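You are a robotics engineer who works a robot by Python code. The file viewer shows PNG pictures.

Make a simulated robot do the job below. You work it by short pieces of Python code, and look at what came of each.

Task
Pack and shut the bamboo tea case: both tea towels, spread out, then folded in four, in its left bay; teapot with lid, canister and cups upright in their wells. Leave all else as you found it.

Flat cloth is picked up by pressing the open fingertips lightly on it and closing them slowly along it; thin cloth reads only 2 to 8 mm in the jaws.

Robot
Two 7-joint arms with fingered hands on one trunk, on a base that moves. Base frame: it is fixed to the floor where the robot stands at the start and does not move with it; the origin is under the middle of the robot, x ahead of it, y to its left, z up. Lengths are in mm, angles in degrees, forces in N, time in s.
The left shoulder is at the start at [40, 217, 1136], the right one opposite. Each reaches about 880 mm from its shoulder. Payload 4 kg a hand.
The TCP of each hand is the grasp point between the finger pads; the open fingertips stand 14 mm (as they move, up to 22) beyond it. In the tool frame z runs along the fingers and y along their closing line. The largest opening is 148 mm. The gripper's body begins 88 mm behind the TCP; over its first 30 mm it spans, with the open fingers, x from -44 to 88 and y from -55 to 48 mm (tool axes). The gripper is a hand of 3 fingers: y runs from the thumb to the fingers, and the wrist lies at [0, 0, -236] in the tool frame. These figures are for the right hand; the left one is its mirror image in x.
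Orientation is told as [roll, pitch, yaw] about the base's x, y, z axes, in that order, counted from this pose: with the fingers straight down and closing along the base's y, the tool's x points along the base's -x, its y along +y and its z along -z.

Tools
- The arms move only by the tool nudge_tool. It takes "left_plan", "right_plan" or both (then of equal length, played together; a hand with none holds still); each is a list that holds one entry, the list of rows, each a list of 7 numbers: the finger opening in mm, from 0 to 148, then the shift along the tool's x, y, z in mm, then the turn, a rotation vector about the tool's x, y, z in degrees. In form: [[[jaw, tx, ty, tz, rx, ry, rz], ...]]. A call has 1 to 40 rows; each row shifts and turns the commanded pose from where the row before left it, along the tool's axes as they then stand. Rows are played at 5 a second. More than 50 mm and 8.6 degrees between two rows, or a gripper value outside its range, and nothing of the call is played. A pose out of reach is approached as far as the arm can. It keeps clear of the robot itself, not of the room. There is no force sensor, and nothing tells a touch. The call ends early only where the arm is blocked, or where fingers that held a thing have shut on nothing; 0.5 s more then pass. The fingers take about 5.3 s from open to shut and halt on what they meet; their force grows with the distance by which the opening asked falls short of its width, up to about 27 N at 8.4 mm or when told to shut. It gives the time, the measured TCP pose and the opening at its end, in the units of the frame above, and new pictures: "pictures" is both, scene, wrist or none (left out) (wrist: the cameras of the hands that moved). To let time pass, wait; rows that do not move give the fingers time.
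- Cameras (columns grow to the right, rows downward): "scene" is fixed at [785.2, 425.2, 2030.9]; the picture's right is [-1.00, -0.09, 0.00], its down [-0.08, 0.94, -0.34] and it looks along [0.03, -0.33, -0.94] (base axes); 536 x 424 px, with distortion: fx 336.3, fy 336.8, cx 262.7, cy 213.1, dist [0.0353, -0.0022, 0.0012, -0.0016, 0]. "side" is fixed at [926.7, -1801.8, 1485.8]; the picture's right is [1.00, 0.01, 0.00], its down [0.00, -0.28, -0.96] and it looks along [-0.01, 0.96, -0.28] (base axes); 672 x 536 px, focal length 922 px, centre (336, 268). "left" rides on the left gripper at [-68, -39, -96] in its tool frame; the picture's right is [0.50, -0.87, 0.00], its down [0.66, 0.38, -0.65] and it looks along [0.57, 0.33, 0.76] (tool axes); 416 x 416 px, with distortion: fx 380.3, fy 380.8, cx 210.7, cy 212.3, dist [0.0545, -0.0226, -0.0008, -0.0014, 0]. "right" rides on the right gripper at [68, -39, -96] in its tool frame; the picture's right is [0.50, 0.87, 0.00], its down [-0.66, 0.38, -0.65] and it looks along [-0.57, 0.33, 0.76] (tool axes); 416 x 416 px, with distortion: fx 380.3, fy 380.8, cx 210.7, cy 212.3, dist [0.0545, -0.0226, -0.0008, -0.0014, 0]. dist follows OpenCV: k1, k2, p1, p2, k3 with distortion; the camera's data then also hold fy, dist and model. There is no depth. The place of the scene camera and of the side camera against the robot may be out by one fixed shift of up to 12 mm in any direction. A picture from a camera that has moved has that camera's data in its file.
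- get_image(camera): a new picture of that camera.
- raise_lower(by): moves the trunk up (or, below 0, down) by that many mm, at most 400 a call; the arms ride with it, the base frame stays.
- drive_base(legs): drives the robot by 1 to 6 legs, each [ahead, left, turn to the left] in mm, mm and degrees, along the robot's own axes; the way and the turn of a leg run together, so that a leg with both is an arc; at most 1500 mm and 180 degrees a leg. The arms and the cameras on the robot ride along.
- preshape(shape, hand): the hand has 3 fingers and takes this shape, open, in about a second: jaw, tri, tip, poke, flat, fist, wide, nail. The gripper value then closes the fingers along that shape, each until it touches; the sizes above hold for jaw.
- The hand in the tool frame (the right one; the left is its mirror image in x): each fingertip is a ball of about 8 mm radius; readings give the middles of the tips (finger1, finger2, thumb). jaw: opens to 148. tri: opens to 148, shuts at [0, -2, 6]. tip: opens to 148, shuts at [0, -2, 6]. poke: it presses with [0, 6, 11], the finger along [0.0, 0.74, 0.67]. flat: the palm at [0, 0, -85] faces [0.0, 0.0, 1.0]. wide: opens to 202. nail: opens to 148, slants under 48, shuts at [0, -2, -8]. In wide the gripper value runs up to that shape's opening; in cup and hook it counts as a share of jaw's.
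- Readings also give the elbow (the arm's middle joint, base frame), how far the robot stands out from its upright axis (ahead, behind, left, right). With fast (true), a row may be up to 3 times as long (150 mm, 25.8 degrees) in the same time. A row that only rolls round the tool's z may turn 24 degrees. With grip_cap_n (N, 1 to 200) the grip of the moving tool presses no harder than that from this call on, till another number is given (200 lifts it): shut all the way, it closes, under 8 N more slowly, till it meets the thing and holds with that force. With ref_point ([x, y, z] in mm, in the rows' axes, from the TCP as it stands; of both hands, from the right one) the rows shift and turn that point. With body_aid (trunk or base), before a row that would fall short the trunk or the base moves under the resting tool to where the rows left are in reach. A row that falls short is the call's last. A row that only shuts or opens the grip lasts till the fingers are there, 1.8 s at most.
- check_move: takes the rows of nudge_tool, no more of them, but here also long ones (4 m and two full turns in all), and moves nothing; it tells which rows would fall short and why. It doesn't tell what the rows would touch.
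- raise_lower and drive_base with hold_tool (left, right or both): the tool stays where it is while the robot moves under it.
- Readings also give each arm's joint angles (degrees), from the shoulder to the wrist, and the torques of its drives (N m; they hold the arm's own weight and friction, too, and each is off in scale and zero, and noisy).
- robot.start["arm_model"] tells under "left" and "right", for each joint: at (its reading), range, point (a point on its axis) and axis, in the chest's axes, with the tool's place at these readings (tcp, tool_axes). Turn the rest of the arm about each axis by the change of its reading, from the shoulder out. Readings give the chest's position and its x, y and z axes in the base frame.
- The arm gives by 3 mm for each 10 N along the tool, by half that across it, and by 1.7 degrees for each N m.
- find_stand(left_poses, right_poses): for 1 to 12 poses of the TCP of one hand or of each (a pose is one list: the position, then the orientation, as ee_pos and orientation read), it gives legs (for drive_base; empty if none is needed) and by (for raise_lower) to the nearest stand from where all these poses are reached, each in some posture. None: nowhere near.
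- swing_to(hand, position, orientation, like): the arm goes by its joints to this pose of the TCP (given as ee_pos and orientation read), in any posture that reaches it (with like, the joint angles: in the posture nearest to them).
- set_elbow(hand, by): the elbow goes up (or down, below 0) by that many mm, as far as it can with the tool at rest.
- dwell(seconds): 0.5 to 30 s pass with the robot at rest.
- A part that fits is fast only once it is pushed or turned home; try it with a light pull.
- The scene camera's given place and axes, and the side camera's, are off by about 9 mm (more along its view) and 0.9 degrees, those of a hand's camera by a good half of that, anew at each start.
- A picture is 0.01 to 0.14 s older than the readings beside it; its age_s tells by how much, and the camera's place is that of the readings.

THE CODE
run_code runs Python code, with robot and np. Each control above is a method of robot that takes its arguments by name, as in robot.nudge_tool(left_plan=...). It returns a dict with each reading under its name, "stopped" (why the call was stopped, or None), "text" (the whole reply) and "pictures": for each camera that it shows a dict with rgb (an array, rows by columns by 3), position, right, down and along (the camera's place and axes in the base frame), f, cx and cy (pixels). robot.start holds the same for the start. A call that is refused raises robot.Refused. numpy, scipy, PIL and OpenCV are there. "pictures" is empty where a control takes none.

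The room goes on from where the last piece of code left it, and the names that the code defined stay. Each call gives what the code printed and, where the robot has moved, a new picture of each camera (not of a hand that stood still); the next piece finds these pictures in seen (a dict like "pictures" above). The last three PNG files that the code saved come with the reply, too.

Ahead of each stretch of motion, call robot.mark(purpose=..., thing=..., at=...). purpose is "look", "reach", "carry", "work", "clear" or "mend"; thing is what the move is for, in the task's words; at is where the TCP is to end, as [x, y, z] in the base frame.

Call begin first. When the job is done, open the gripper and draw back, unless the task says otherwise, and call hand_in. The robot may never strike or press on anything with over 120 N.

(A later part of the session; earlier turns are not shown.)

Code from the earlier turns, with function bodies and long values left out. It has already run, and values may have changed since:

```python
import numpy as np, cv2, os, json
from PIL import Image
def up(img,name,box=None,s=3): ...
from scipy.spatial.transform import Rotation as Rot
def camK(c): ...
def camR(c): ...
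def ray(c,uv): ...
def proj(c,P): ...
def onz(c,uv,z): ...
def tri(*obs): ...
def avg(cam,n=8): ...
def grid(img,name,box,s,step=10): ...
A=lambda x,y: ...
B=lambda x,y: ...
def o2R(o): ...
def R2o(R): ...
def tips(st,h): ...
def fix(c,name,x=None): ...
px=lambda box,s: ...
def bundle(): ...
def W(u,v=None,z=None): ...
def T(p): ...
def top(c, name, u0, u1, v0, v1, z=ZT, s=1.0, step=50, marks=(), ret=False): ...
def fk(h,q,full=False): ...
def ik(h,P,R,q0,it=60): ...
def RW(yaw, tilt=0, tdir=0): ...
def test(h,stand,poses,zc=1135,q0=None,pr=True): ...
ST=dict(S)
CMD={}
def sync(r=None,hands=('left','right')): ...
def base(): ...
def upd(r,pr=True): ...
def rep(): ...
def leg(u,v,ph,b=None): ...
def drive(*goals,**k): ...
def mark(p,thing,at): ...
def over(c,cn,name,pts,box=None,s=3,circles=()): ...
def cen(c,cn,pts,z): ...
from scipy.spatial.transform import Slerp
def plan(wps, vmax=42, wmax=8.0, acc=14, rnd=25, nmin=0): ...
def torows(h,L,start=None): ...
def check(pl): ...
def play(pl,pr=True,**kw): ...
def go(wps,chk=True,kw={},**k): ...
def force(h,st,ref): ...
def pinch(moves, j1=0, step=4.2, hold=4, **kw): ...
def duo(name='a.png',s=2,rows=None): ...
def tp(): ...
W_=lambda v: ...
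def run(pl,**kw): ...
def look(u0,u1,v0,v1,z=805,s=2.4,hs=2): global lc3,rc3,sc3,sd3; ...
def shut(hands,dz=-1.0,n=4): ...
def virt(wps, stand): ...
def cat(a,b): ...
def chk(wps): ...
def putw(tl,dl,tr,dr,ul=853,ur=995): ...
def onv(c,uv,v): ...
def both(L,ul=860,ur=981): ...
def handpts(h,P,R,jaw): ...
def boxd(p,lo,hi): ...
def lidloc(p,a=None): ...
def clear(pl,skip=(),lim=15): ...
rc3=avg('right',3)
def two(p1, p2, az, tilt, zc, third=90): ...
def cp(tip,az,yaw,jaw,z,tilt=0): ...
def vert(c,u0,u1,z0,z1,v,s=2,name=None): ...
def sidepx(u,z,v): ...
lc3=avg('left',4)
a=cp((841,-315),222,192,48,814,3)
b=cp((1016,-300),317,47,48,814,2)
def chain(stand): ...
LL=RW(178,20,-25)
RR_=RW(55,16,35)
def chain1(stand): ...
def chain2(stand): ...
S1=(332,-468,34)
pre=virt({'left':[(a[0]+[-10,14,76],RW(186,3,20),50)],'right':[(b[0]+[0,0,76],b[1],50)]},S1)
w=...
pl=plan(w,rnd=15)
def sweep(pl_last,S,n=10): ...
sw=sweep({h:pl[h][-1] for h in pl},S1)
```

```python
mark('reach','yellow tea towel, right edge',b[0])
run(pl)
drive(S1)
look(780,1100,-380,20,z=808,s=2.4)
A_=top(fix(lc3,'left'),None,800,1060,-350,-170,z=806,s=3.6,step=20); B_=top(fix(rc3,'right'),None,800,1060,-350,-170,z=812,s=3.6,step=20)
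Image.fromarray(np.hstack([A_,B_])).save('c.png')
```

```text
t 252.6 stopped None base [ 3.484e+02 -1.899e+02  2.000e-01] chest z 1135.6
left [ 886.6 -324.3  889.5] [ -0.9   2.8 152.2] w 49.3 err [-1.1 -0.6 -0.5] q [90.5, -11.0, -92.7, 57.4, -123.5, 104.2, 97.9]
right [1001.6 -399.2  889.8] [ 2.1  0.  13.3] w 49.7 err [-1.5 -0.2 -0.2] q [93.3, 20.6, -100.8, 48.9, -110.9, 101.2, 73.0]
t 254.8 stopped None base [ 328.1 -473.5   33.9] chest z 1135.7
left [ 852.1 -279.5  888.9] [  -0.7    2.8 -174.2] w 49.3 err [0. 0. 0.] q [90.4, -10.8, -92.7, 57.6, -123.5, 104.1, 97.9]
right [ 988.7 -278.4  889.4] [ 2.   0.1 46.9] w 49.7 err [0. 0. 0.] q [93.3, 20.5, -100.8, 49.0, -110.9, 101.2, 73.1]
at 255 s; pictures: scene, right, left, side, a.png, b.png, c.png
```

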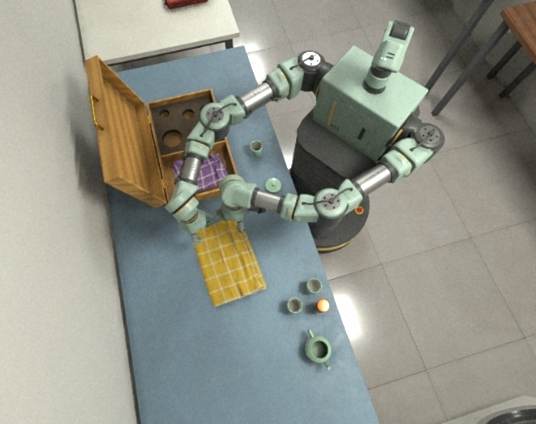

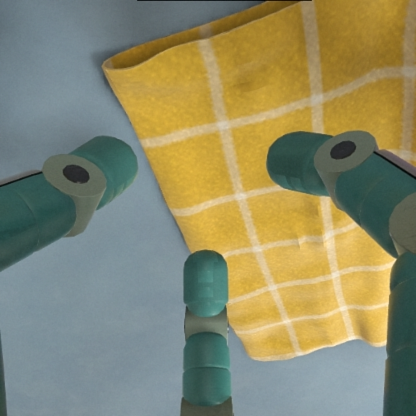

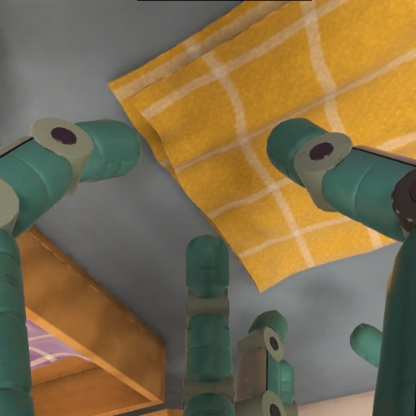

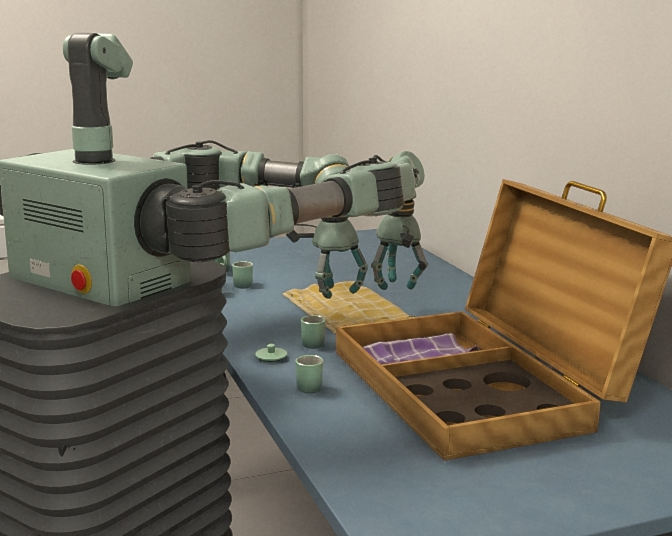

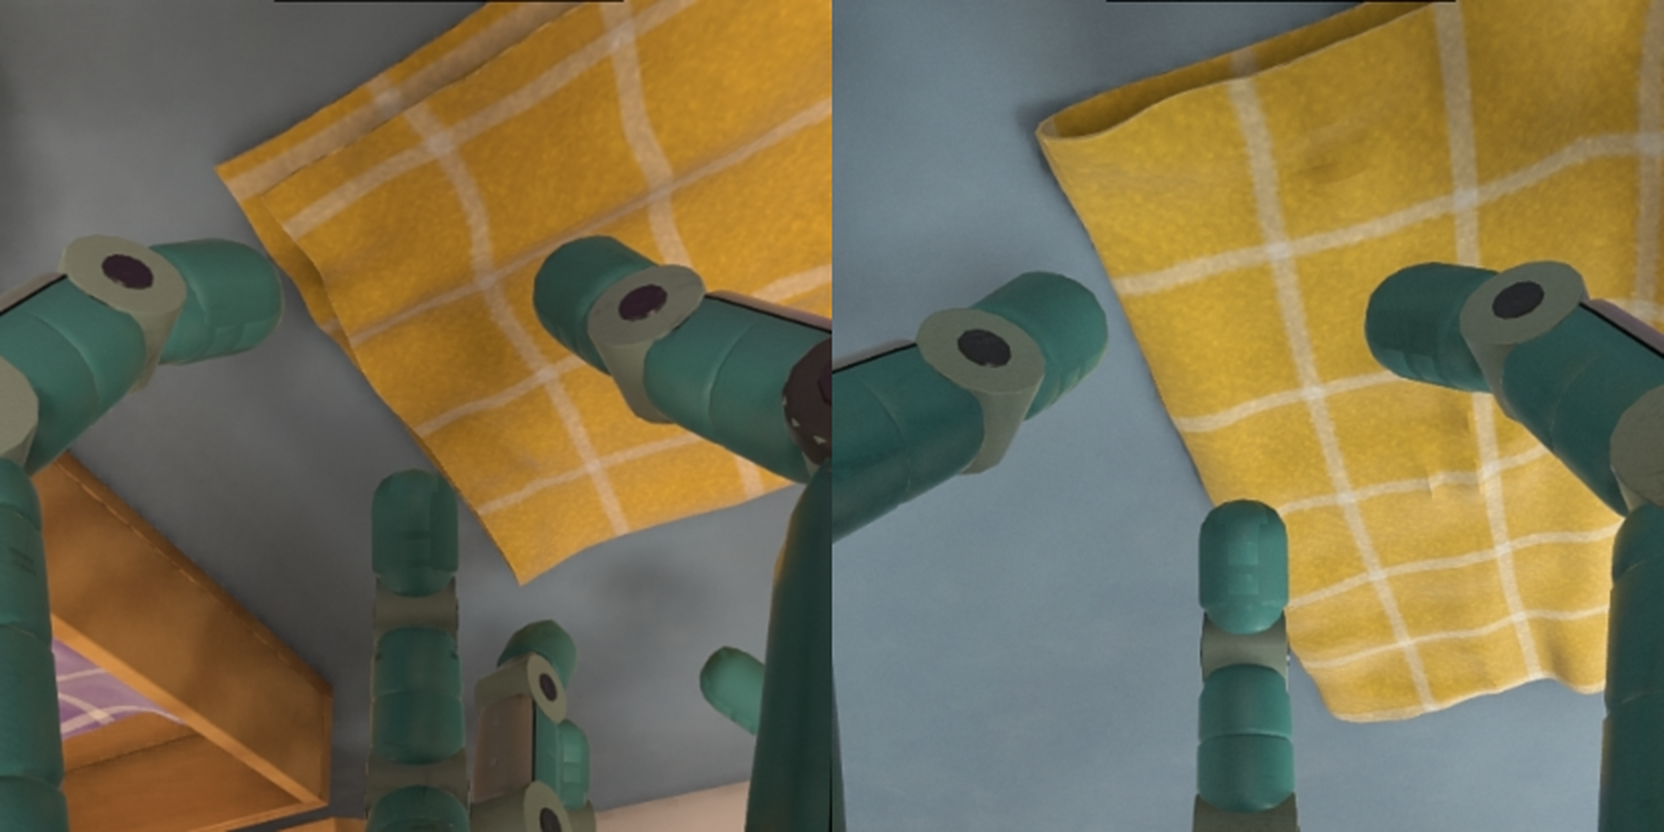

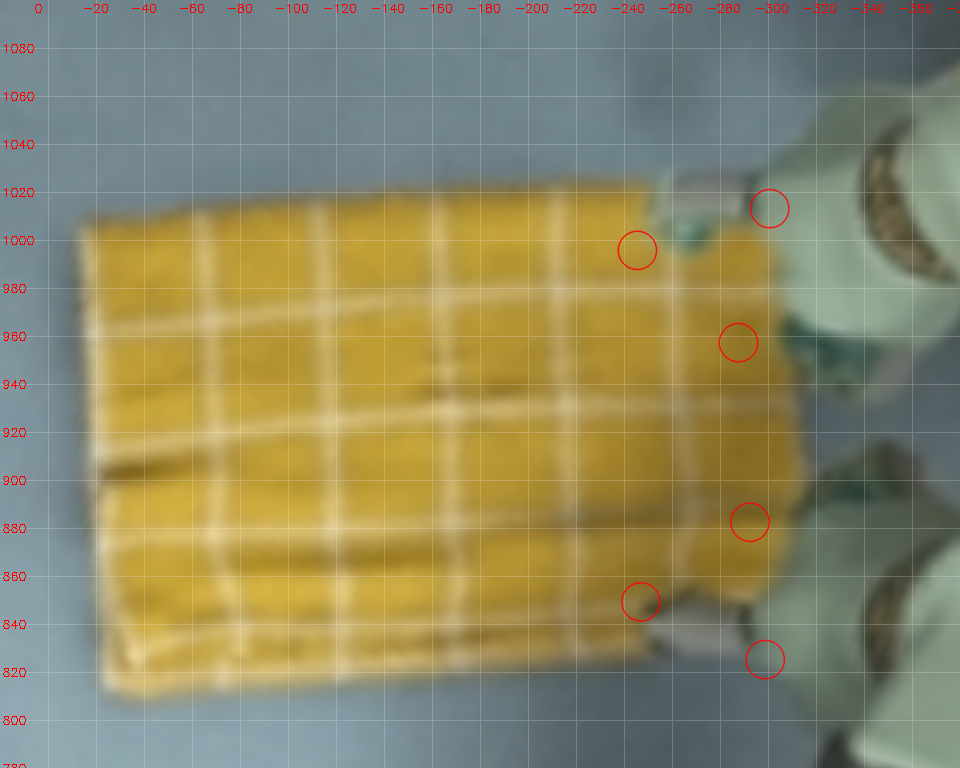

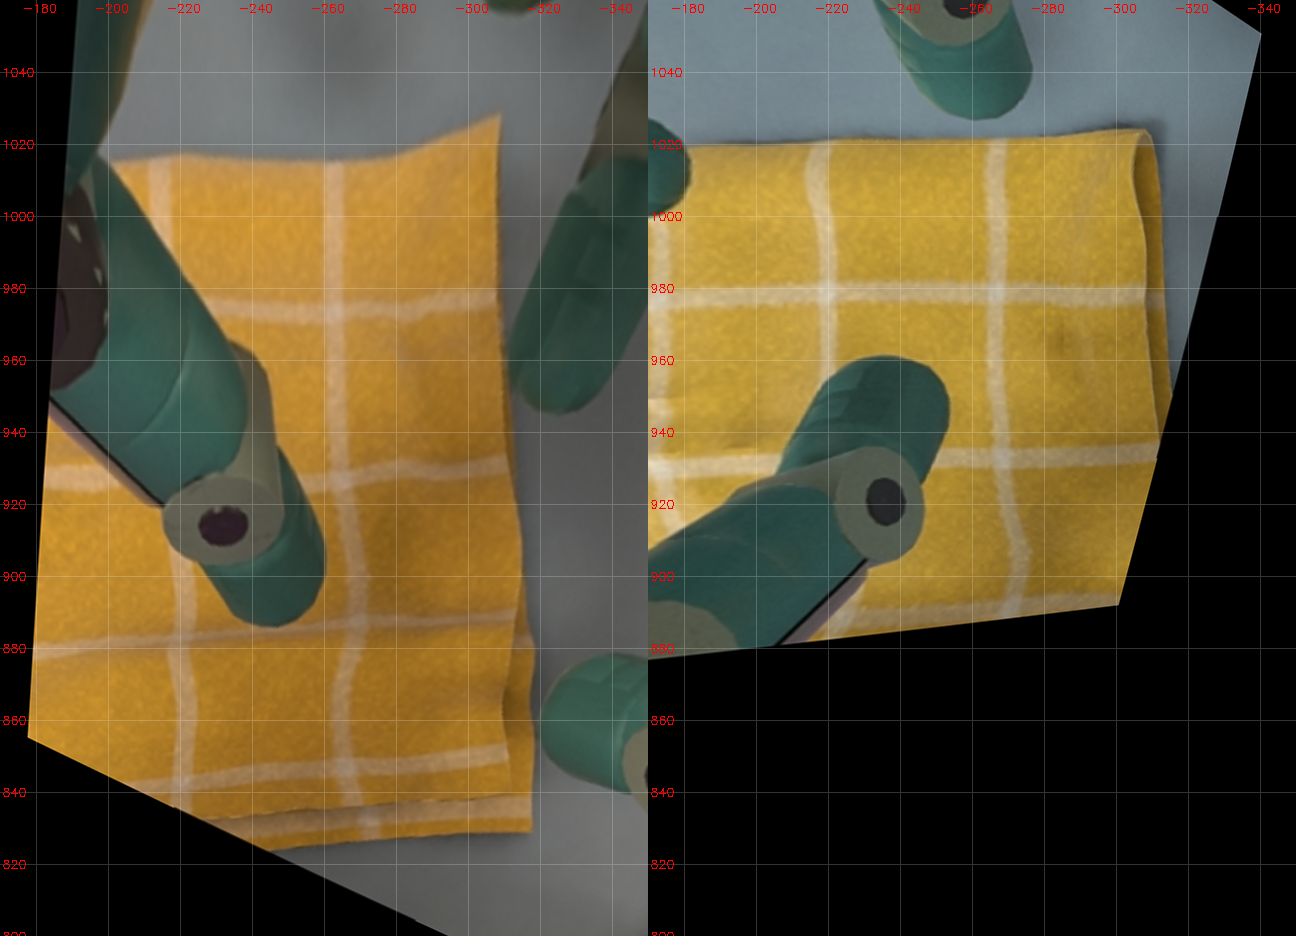

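```python
a=cp((839,-313),222,192,49,813.3,2.5); b=cp((1016,-302),317,47,49,813.3,1.5)
w={'left':[(a[0]+[0,0,17],)+a[1:]],'right':[(b[0]+[0,0,17],)+b[1:]]}
print(chk({'left':w['left']+[a,(a[0]+[6,0,-2],)],'right':w['right']+[b,(b[0]+[-6,0,-2],)]}))
run(plan(w,vmax=24,acc=8,rnd=0))
def hands2(bl,br,zl=805,zr=805,s=5):
    global lc3,rc3
    lc3=avg('left',2); rc3=avg('right',2)
    mk=[(p[0],p[1],8) for h in('left','right') for p in T(tips(ST,h))]
    A_=top(fix(lc3,'left'),None,bl[0]-80,bl[0]+80,bl[1]-80,bl[1]+80,z=zl,s=s,step=20,marks=mk); B_=top(fix(rc3,'right'),None,br[0]-80,br[0]+80,br[1]-80,br[1]+80,z=zr,s=s,step=20,marks=mk)
    Image.fromarray(np.hstack([A_,B_])).save('c.png'); up(np.hstack([lc3['rgb'],rc3['rgb']]),'a.png',None,2)
hands2((880,-280),(980,-270),804,808)
```

```text
every row is in reach
t 256.3 stopped None base [ 328.2 -473.9   33.9] chest z 1135.6
left [ 863.8 -293.9  830.2] [  -1.7    2.2 -168.2] w 48.6 err [ 0.6 -2.6 -0.1] q [84.3, -16.3, -94.8, 47.7, -125.7, 100.2, 101.8]
right [ 992.4 -282.3  830.6] [ 1.7 -0.2 46.9] w 49.0 err [ 0.2 -2.5  0.3] q [87.3, 19.8, -100.1, 46.6, -111.5, 95.2, 74.5]
at 256 s; pictures: scene, right, left, side, c.png, a.png
```

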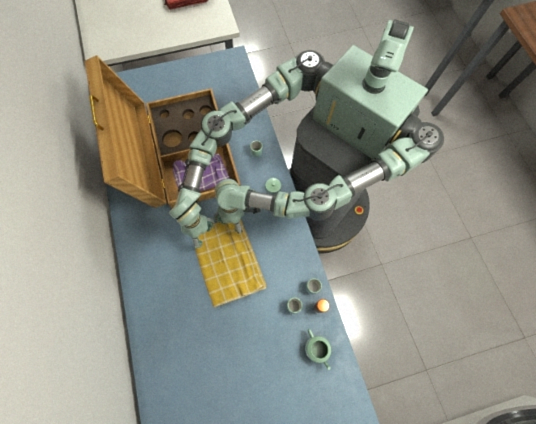

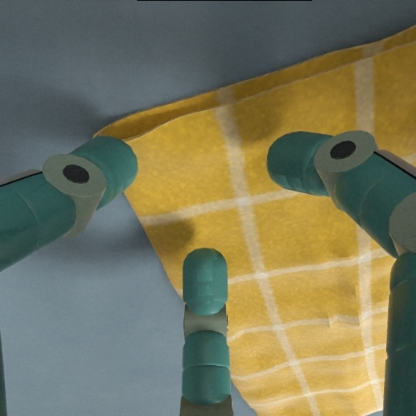

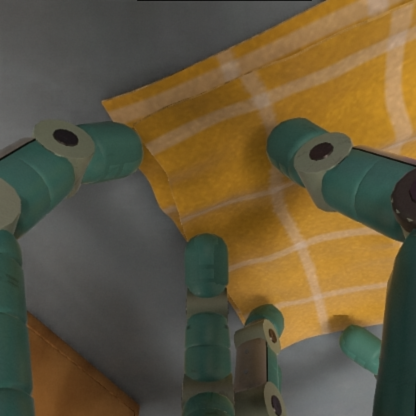

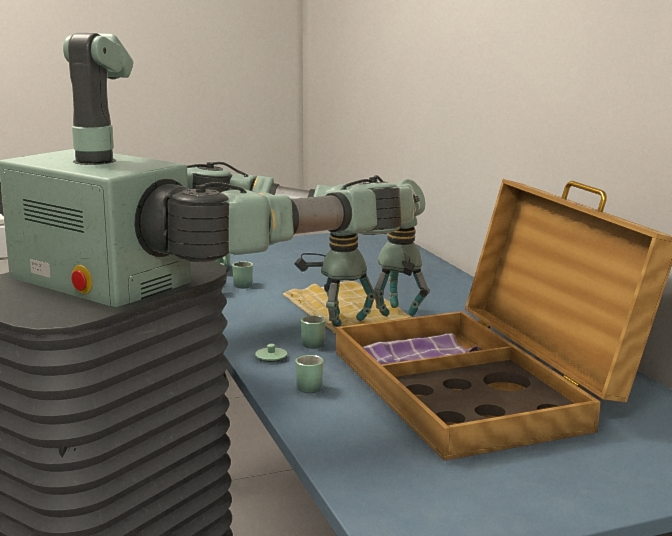

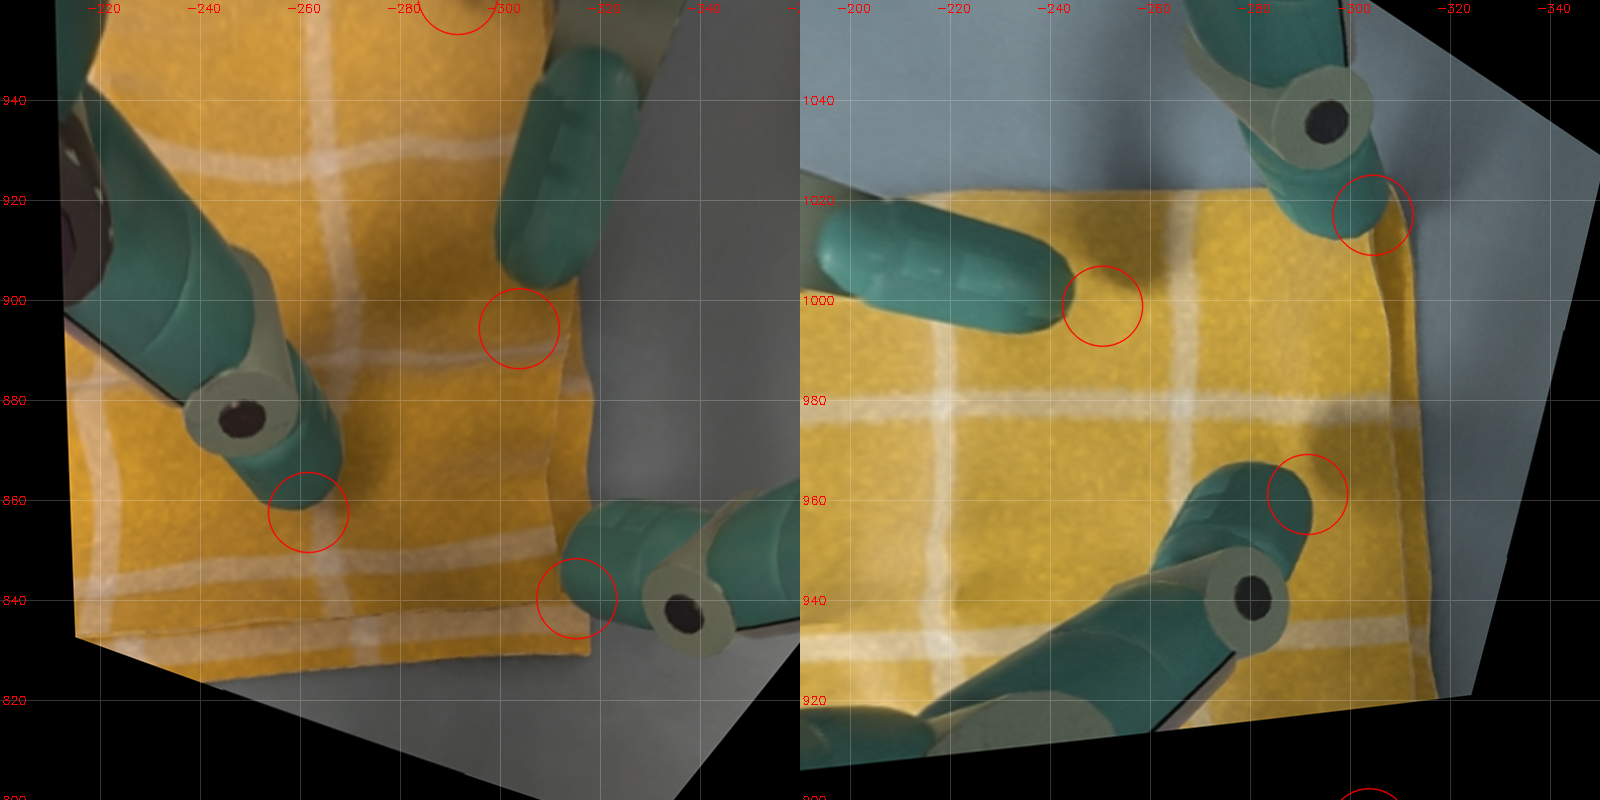

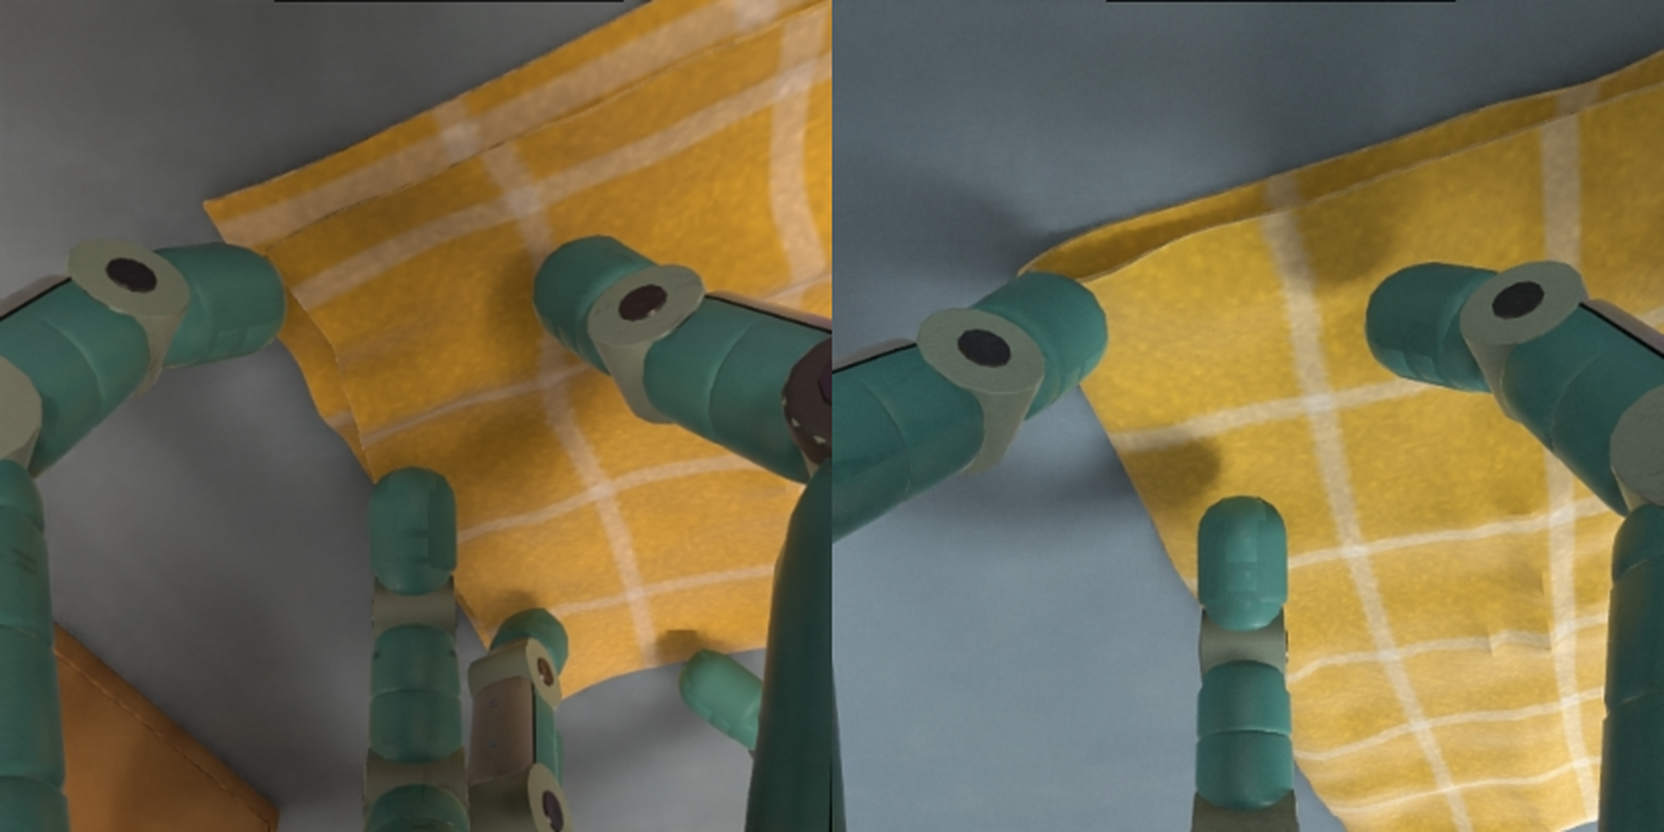

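```python
ref=dict(ST)
run(plan({'left':[(a[0]+[-4,2.5,0],)],'right':[(b[0]+[-1.5,2.5,0],)]},vmax=9,acc=5,rnd=0))
print([force(h,ST,ref) for h in('left','right')]); print(np.round([T(tips(ST,h)) for h in('left','right')],1))
hands2((870,-285),(990,-275),803,804)
```

```text
t 257.5 stopped None base [ 328.2 -473.9   33.9] chest z 1135.8
left [ 859.  -291.6  816.3] [  -1.5    2.2 -168.1] w 48.6 err [-0.2 -2.9  3. ] q [82.7, -15.4, -95.2, 48.8, -126.2, 98.8, 102.9]
right [ 991.6 -279.6  817.6] [ 1.4 -0.3 46.9] w 49.7 err [ 0.8 -2.3  4.3] q [85.9, 18.6, -100.0, 44.4, -111.6, 93.9, 74.2]
[array([-0.6, -0. ,  4.2]), array([-0.5, -1.2,  8.7])]
[[[ 836.7 -312.3  810.5]
  [ 889.6 -301.5  811.4]
  [ 852.8 -259.4  811. ]]

 [[ 960.4 -288.8  811.4]
  [ 998.  -247.7  812.1]
  [1015.  -301.3  810.4]]]
at 257 s; pictures: scene, right, left, side, c.png, a.png
```

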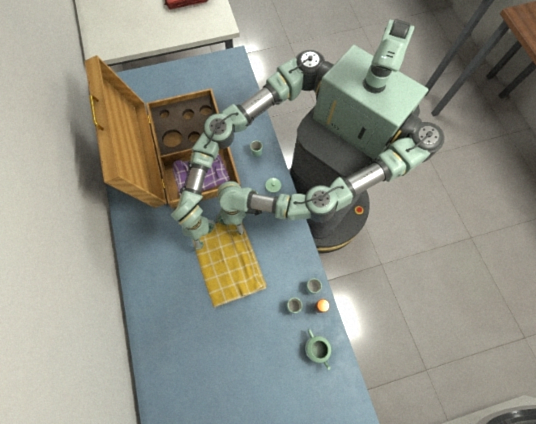

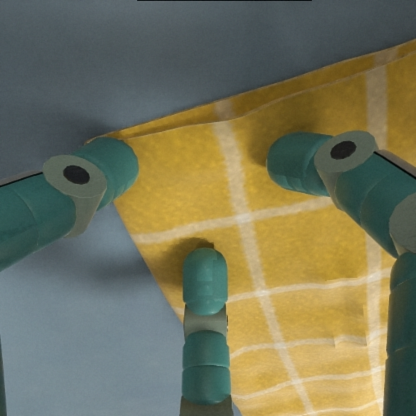

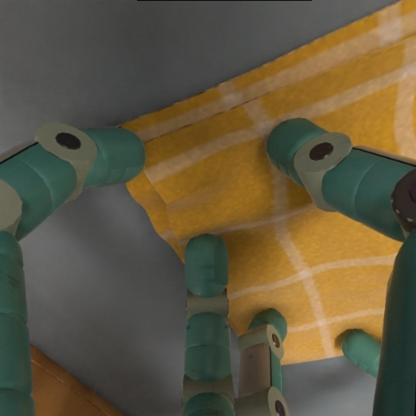

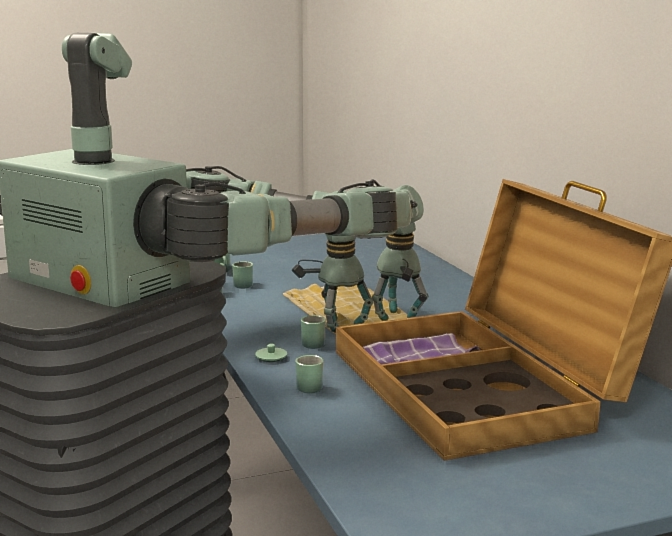

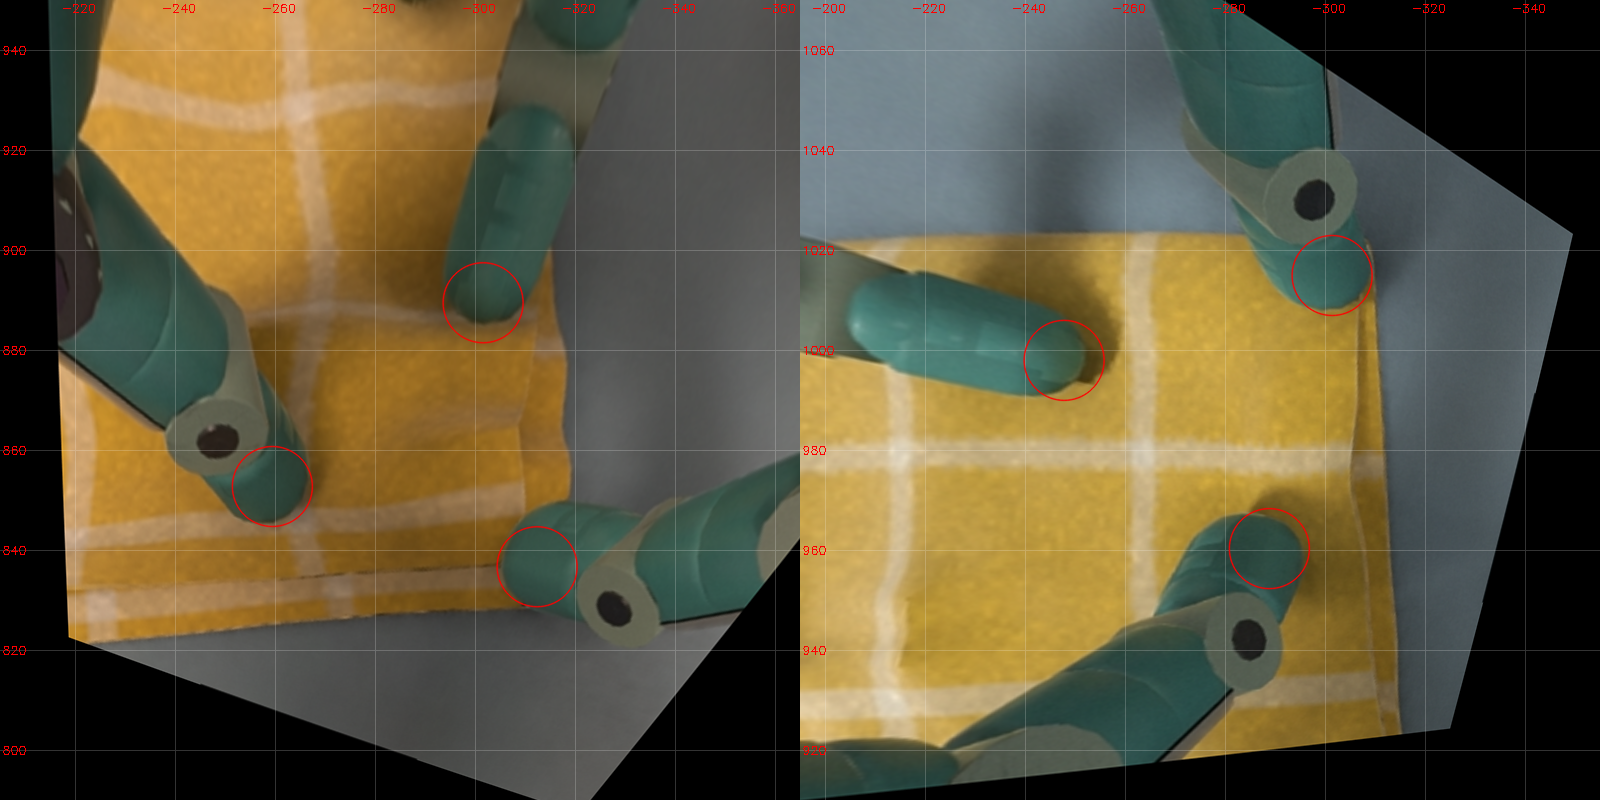

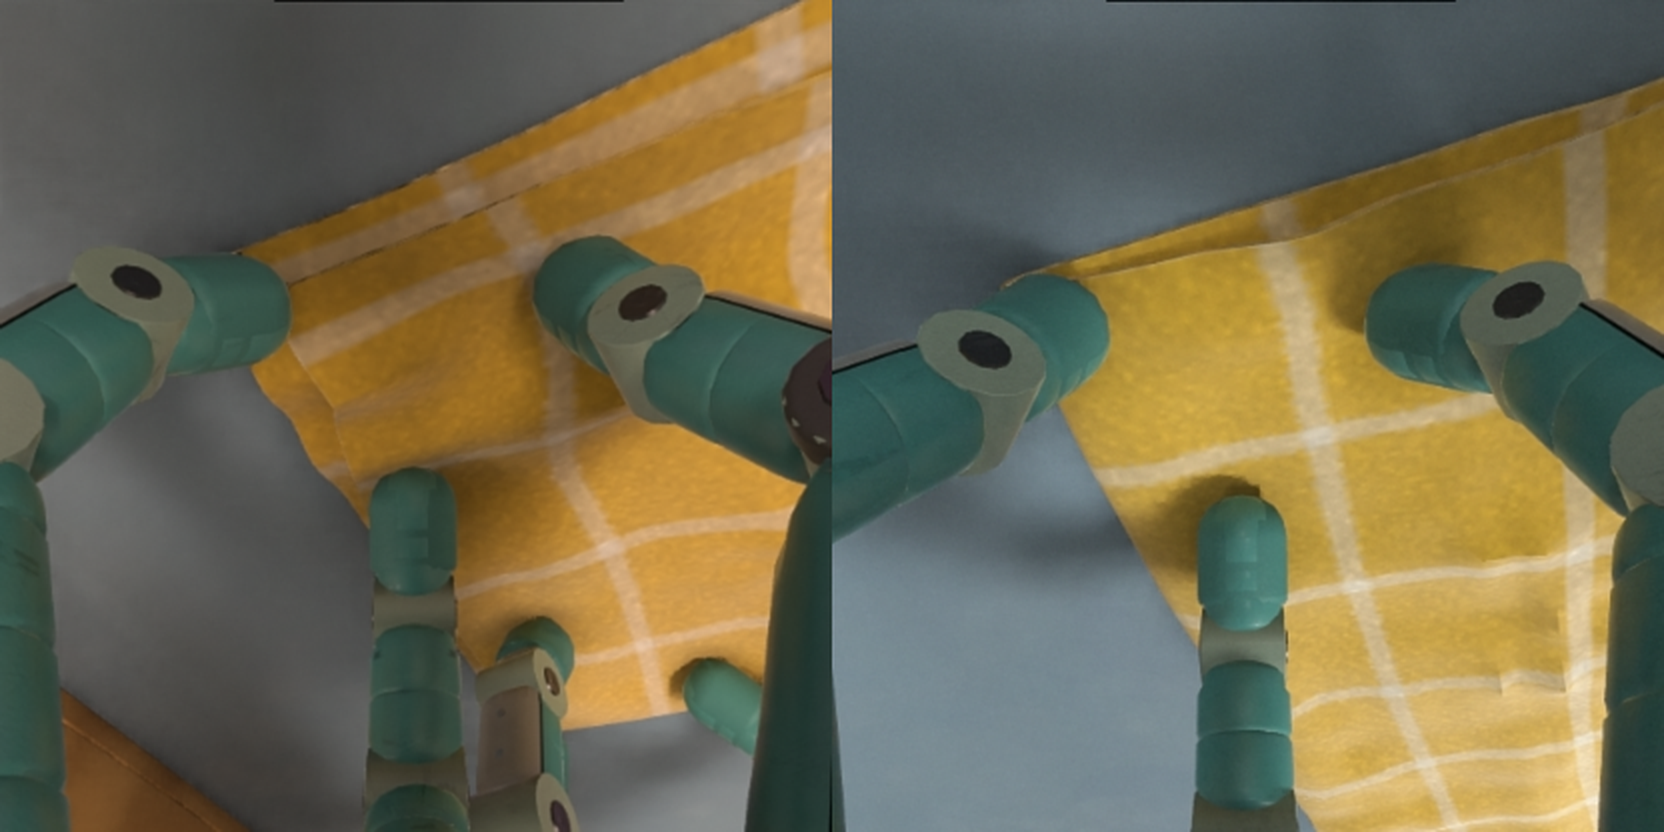

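```python
mark('work','yellow tea towel, second fold',CMD['right'][0])
n=7; pl={}
for h,d,Rt in(('left',(4,0,-1.6),RW(192,1.5,42)),('right',(-4,0,-1.0),RW(47,1,137))):
    P,R,j=CMD[h]; sl=Slerp([0,1],Rot.from_matrix([R,Rt]))
    pl[h]=[(P+np.r_[np.array(d[:2])*i/n,d[2]*min(1,2*i/n)],sl(min(1,2*i/n)).as_matrix(),j+(20-j)*i/n) for i in range(1,n+1)]; pl[h]+=[pl[h][-1]]*2
run(pl,grip_cap_n=6)
print([force(h,ST,ref) for h in('left','right')])
duo('a.png',2)
```

```text
t 260.4 stopped None base [ 328.2 -473.9   33.9] chest z 1135.6
left [ 863.9 -290.5  813.7] [  -0.9    1.2 -168. ] w 23.4 err [ 0.8 -1.8  2. ] q [82.4, -17.0, -95.1, 44.0, -125.0, 98.9, 99.5]
right [ 987.8 -279.5  814.5] [ 1.  -0.3 46.9] w 19.9 err [ 1.1 -2.2  2.2] q [85.8, 19.1, -100.1, 46.6, -112.1, 93.4, 76.1]
[array([-0.2,  1.5,  3.7]), array([-0.6, -1. ,  5.8])]
at 260 s; pictures: scene, right, left, side, a.png
```

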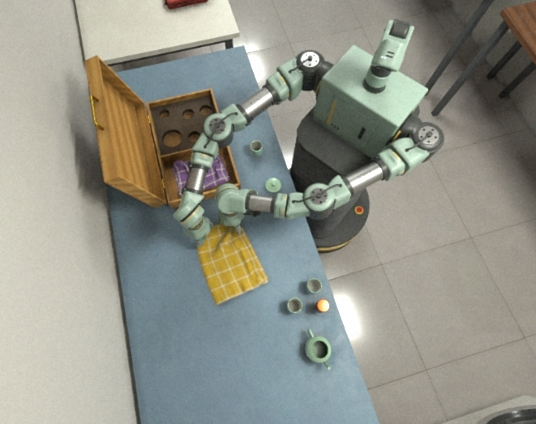

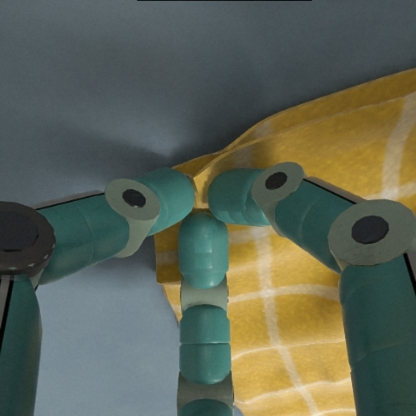

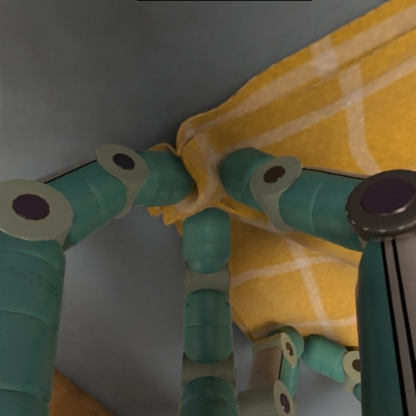

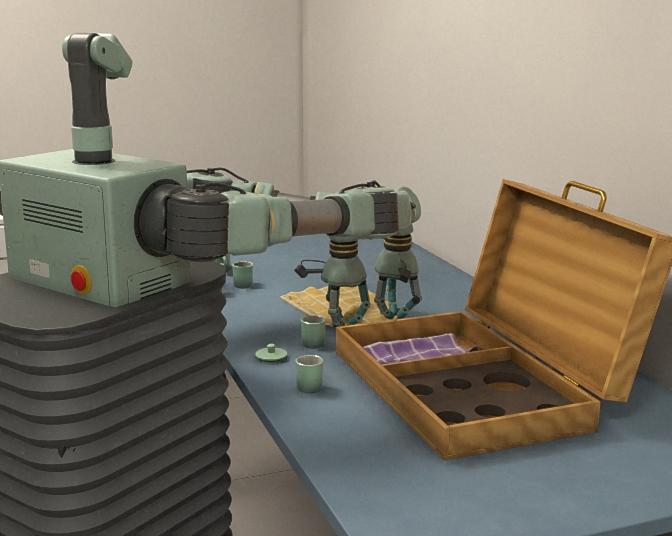

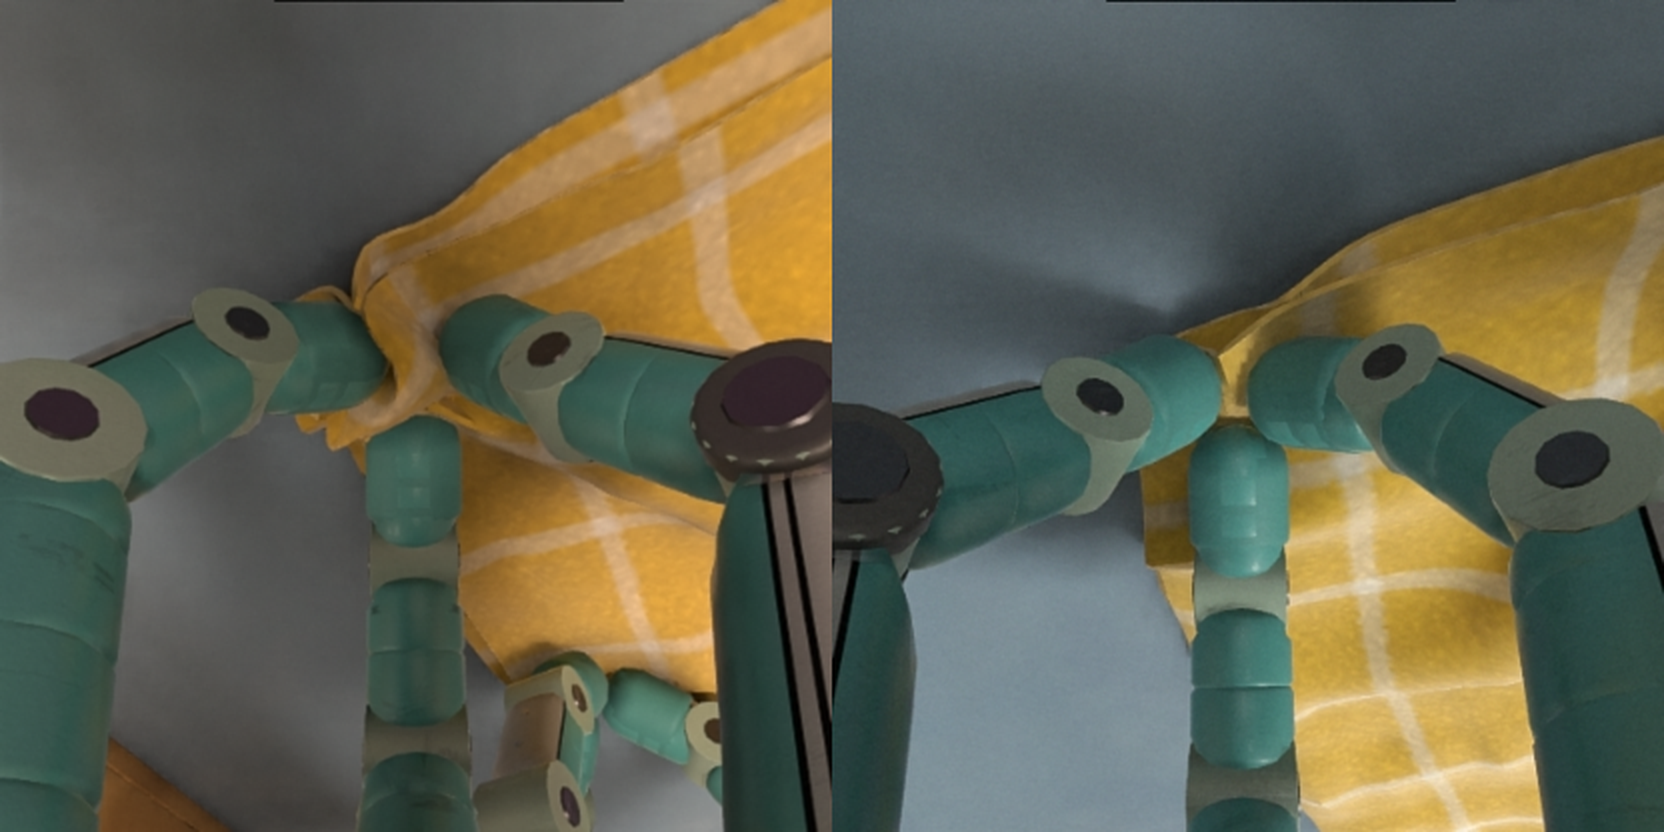

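```python
lc3=avg('left',3); rc3=avg('right',4); sd3=avg('side',6)
up(rc3['rgb'],'a.png',(130,110,300,320),6)
up(lc3['rgb'],'b.png',(220,290,380,400),8)
up(sd3['rgb'],'c.png',(320,270,440,335),12)
```

```text
at 260 s; pictures: a.png, b.png, c.png
```

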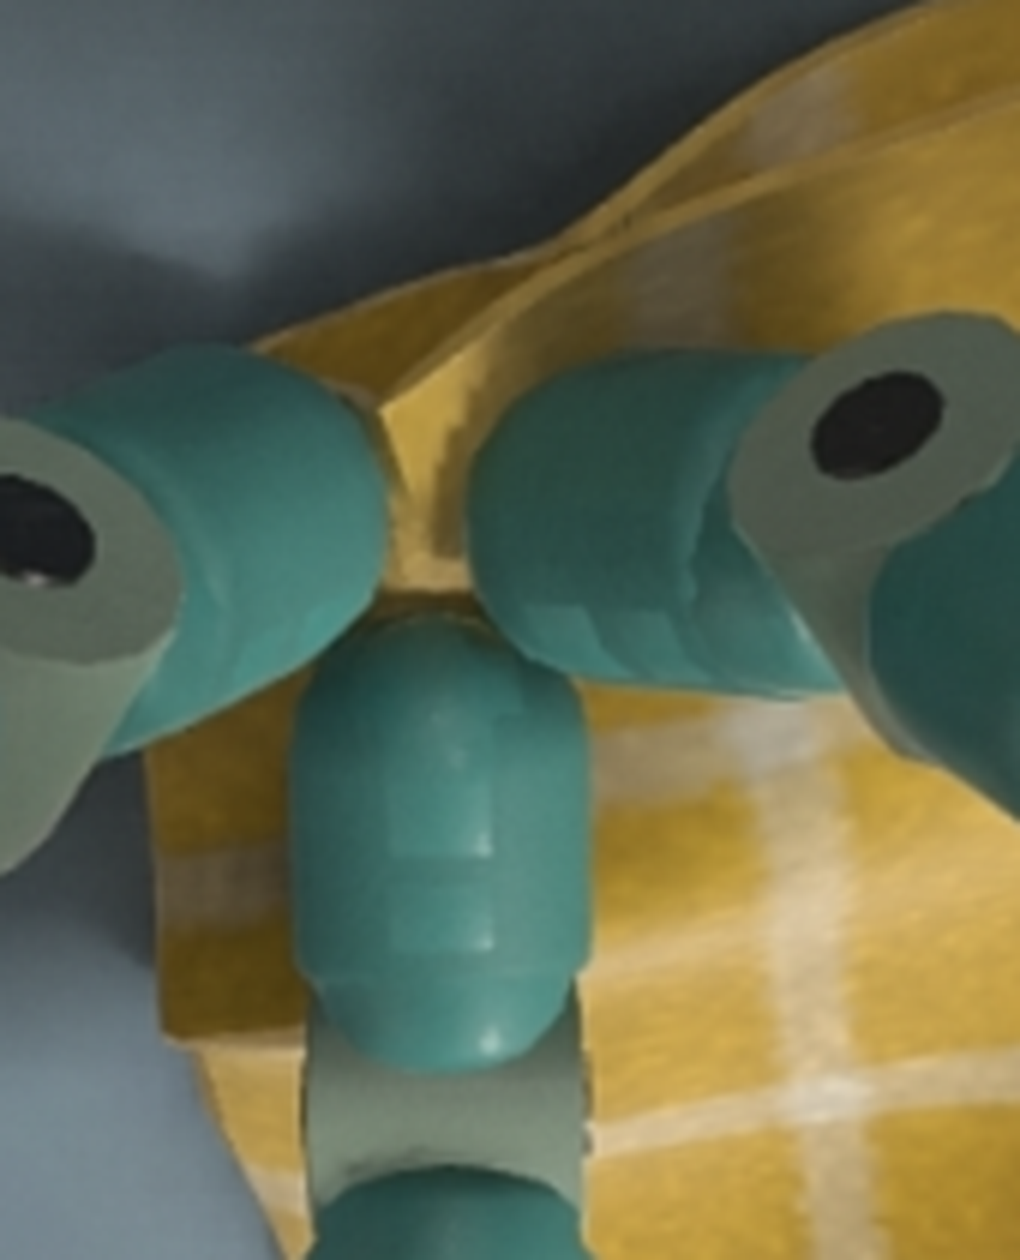

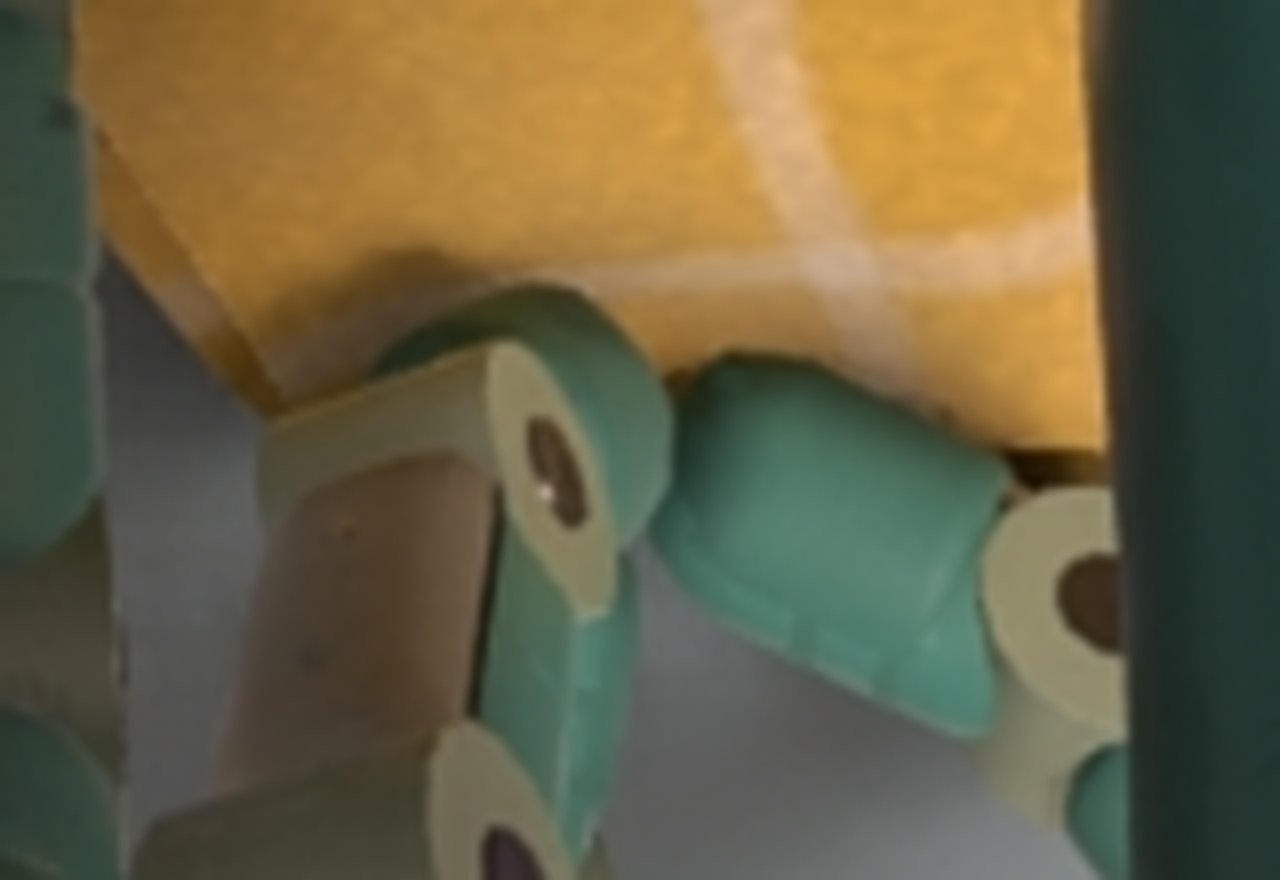

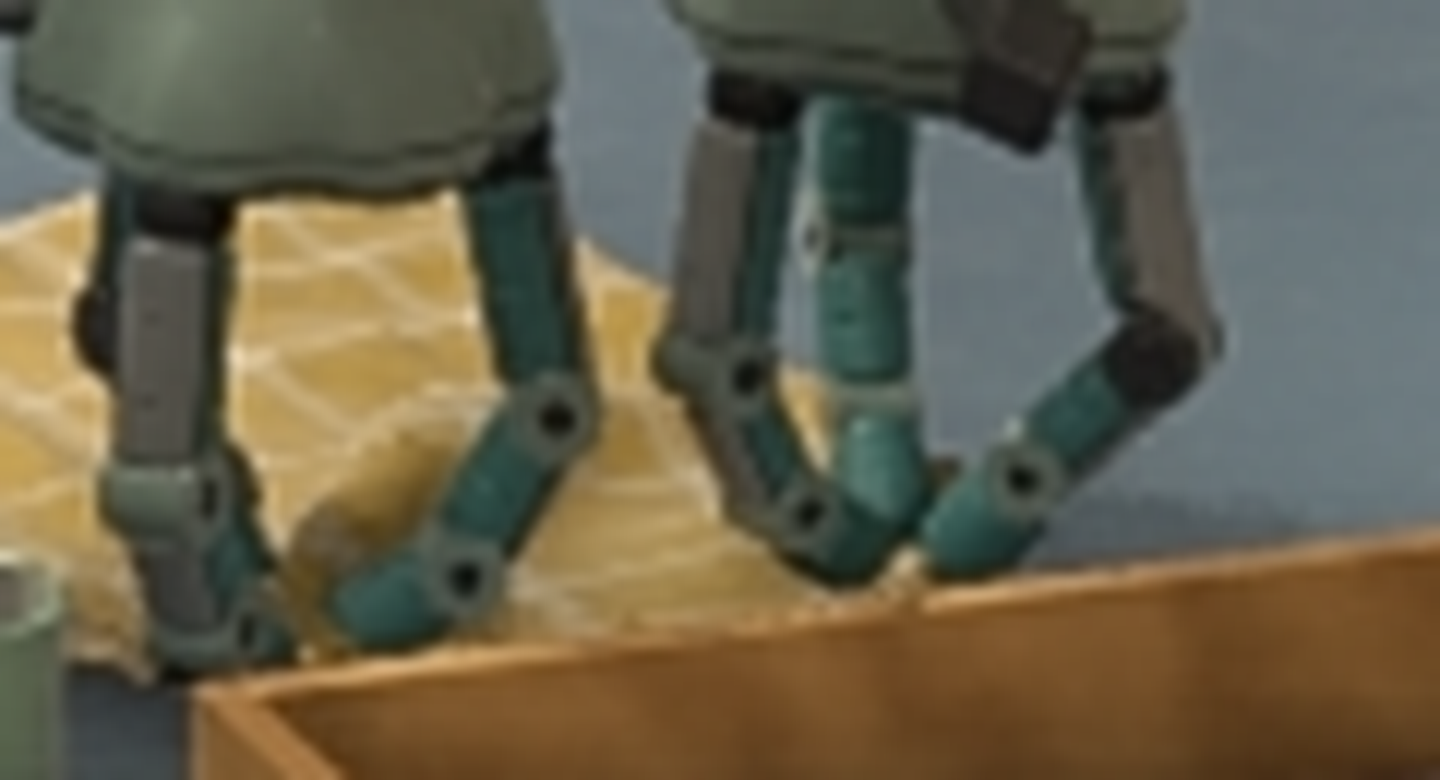

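```python
n=6; pl={}
for h,d in(('left',(2,0,-0.3)),('right',(-1,0,-1.0))):
    P,R,j=CMD[h]; pl[h]=[(P+np.array(d)*min(1,i/2),R,max(0,20-6*i)) for i in range(1,10)]
run(pl)
print([force(h,ST,ref) for h in('left','right')])
duo('a.png',2)
```

```text
t 262.7 stopped None base [ 328.2 -473.9   33.9] chest z 1135.7
left [ 865.6 -290.4  813.8] [  -0.9    1.1 -168. ] w 21.0 err [ 0.4 -1.7  2.4] q [82.4, -17.6, -95.1, 42.6, -124.8, 98.9, 98.6]
right [ 986.2 -279.4  814.3] [ 1.1 -0.4 47. ] w 17.1 err [ 0.4 -2.1  3. ] q [85.7, 19.4, -100.1, 47.4, -112.2, 93.2, 76.6]
[array([-1.9,  1.8,  5.7]), array([ 0.4, -0.4,  5.6])]
at 263 s; pictures: scene, side, a.png
```

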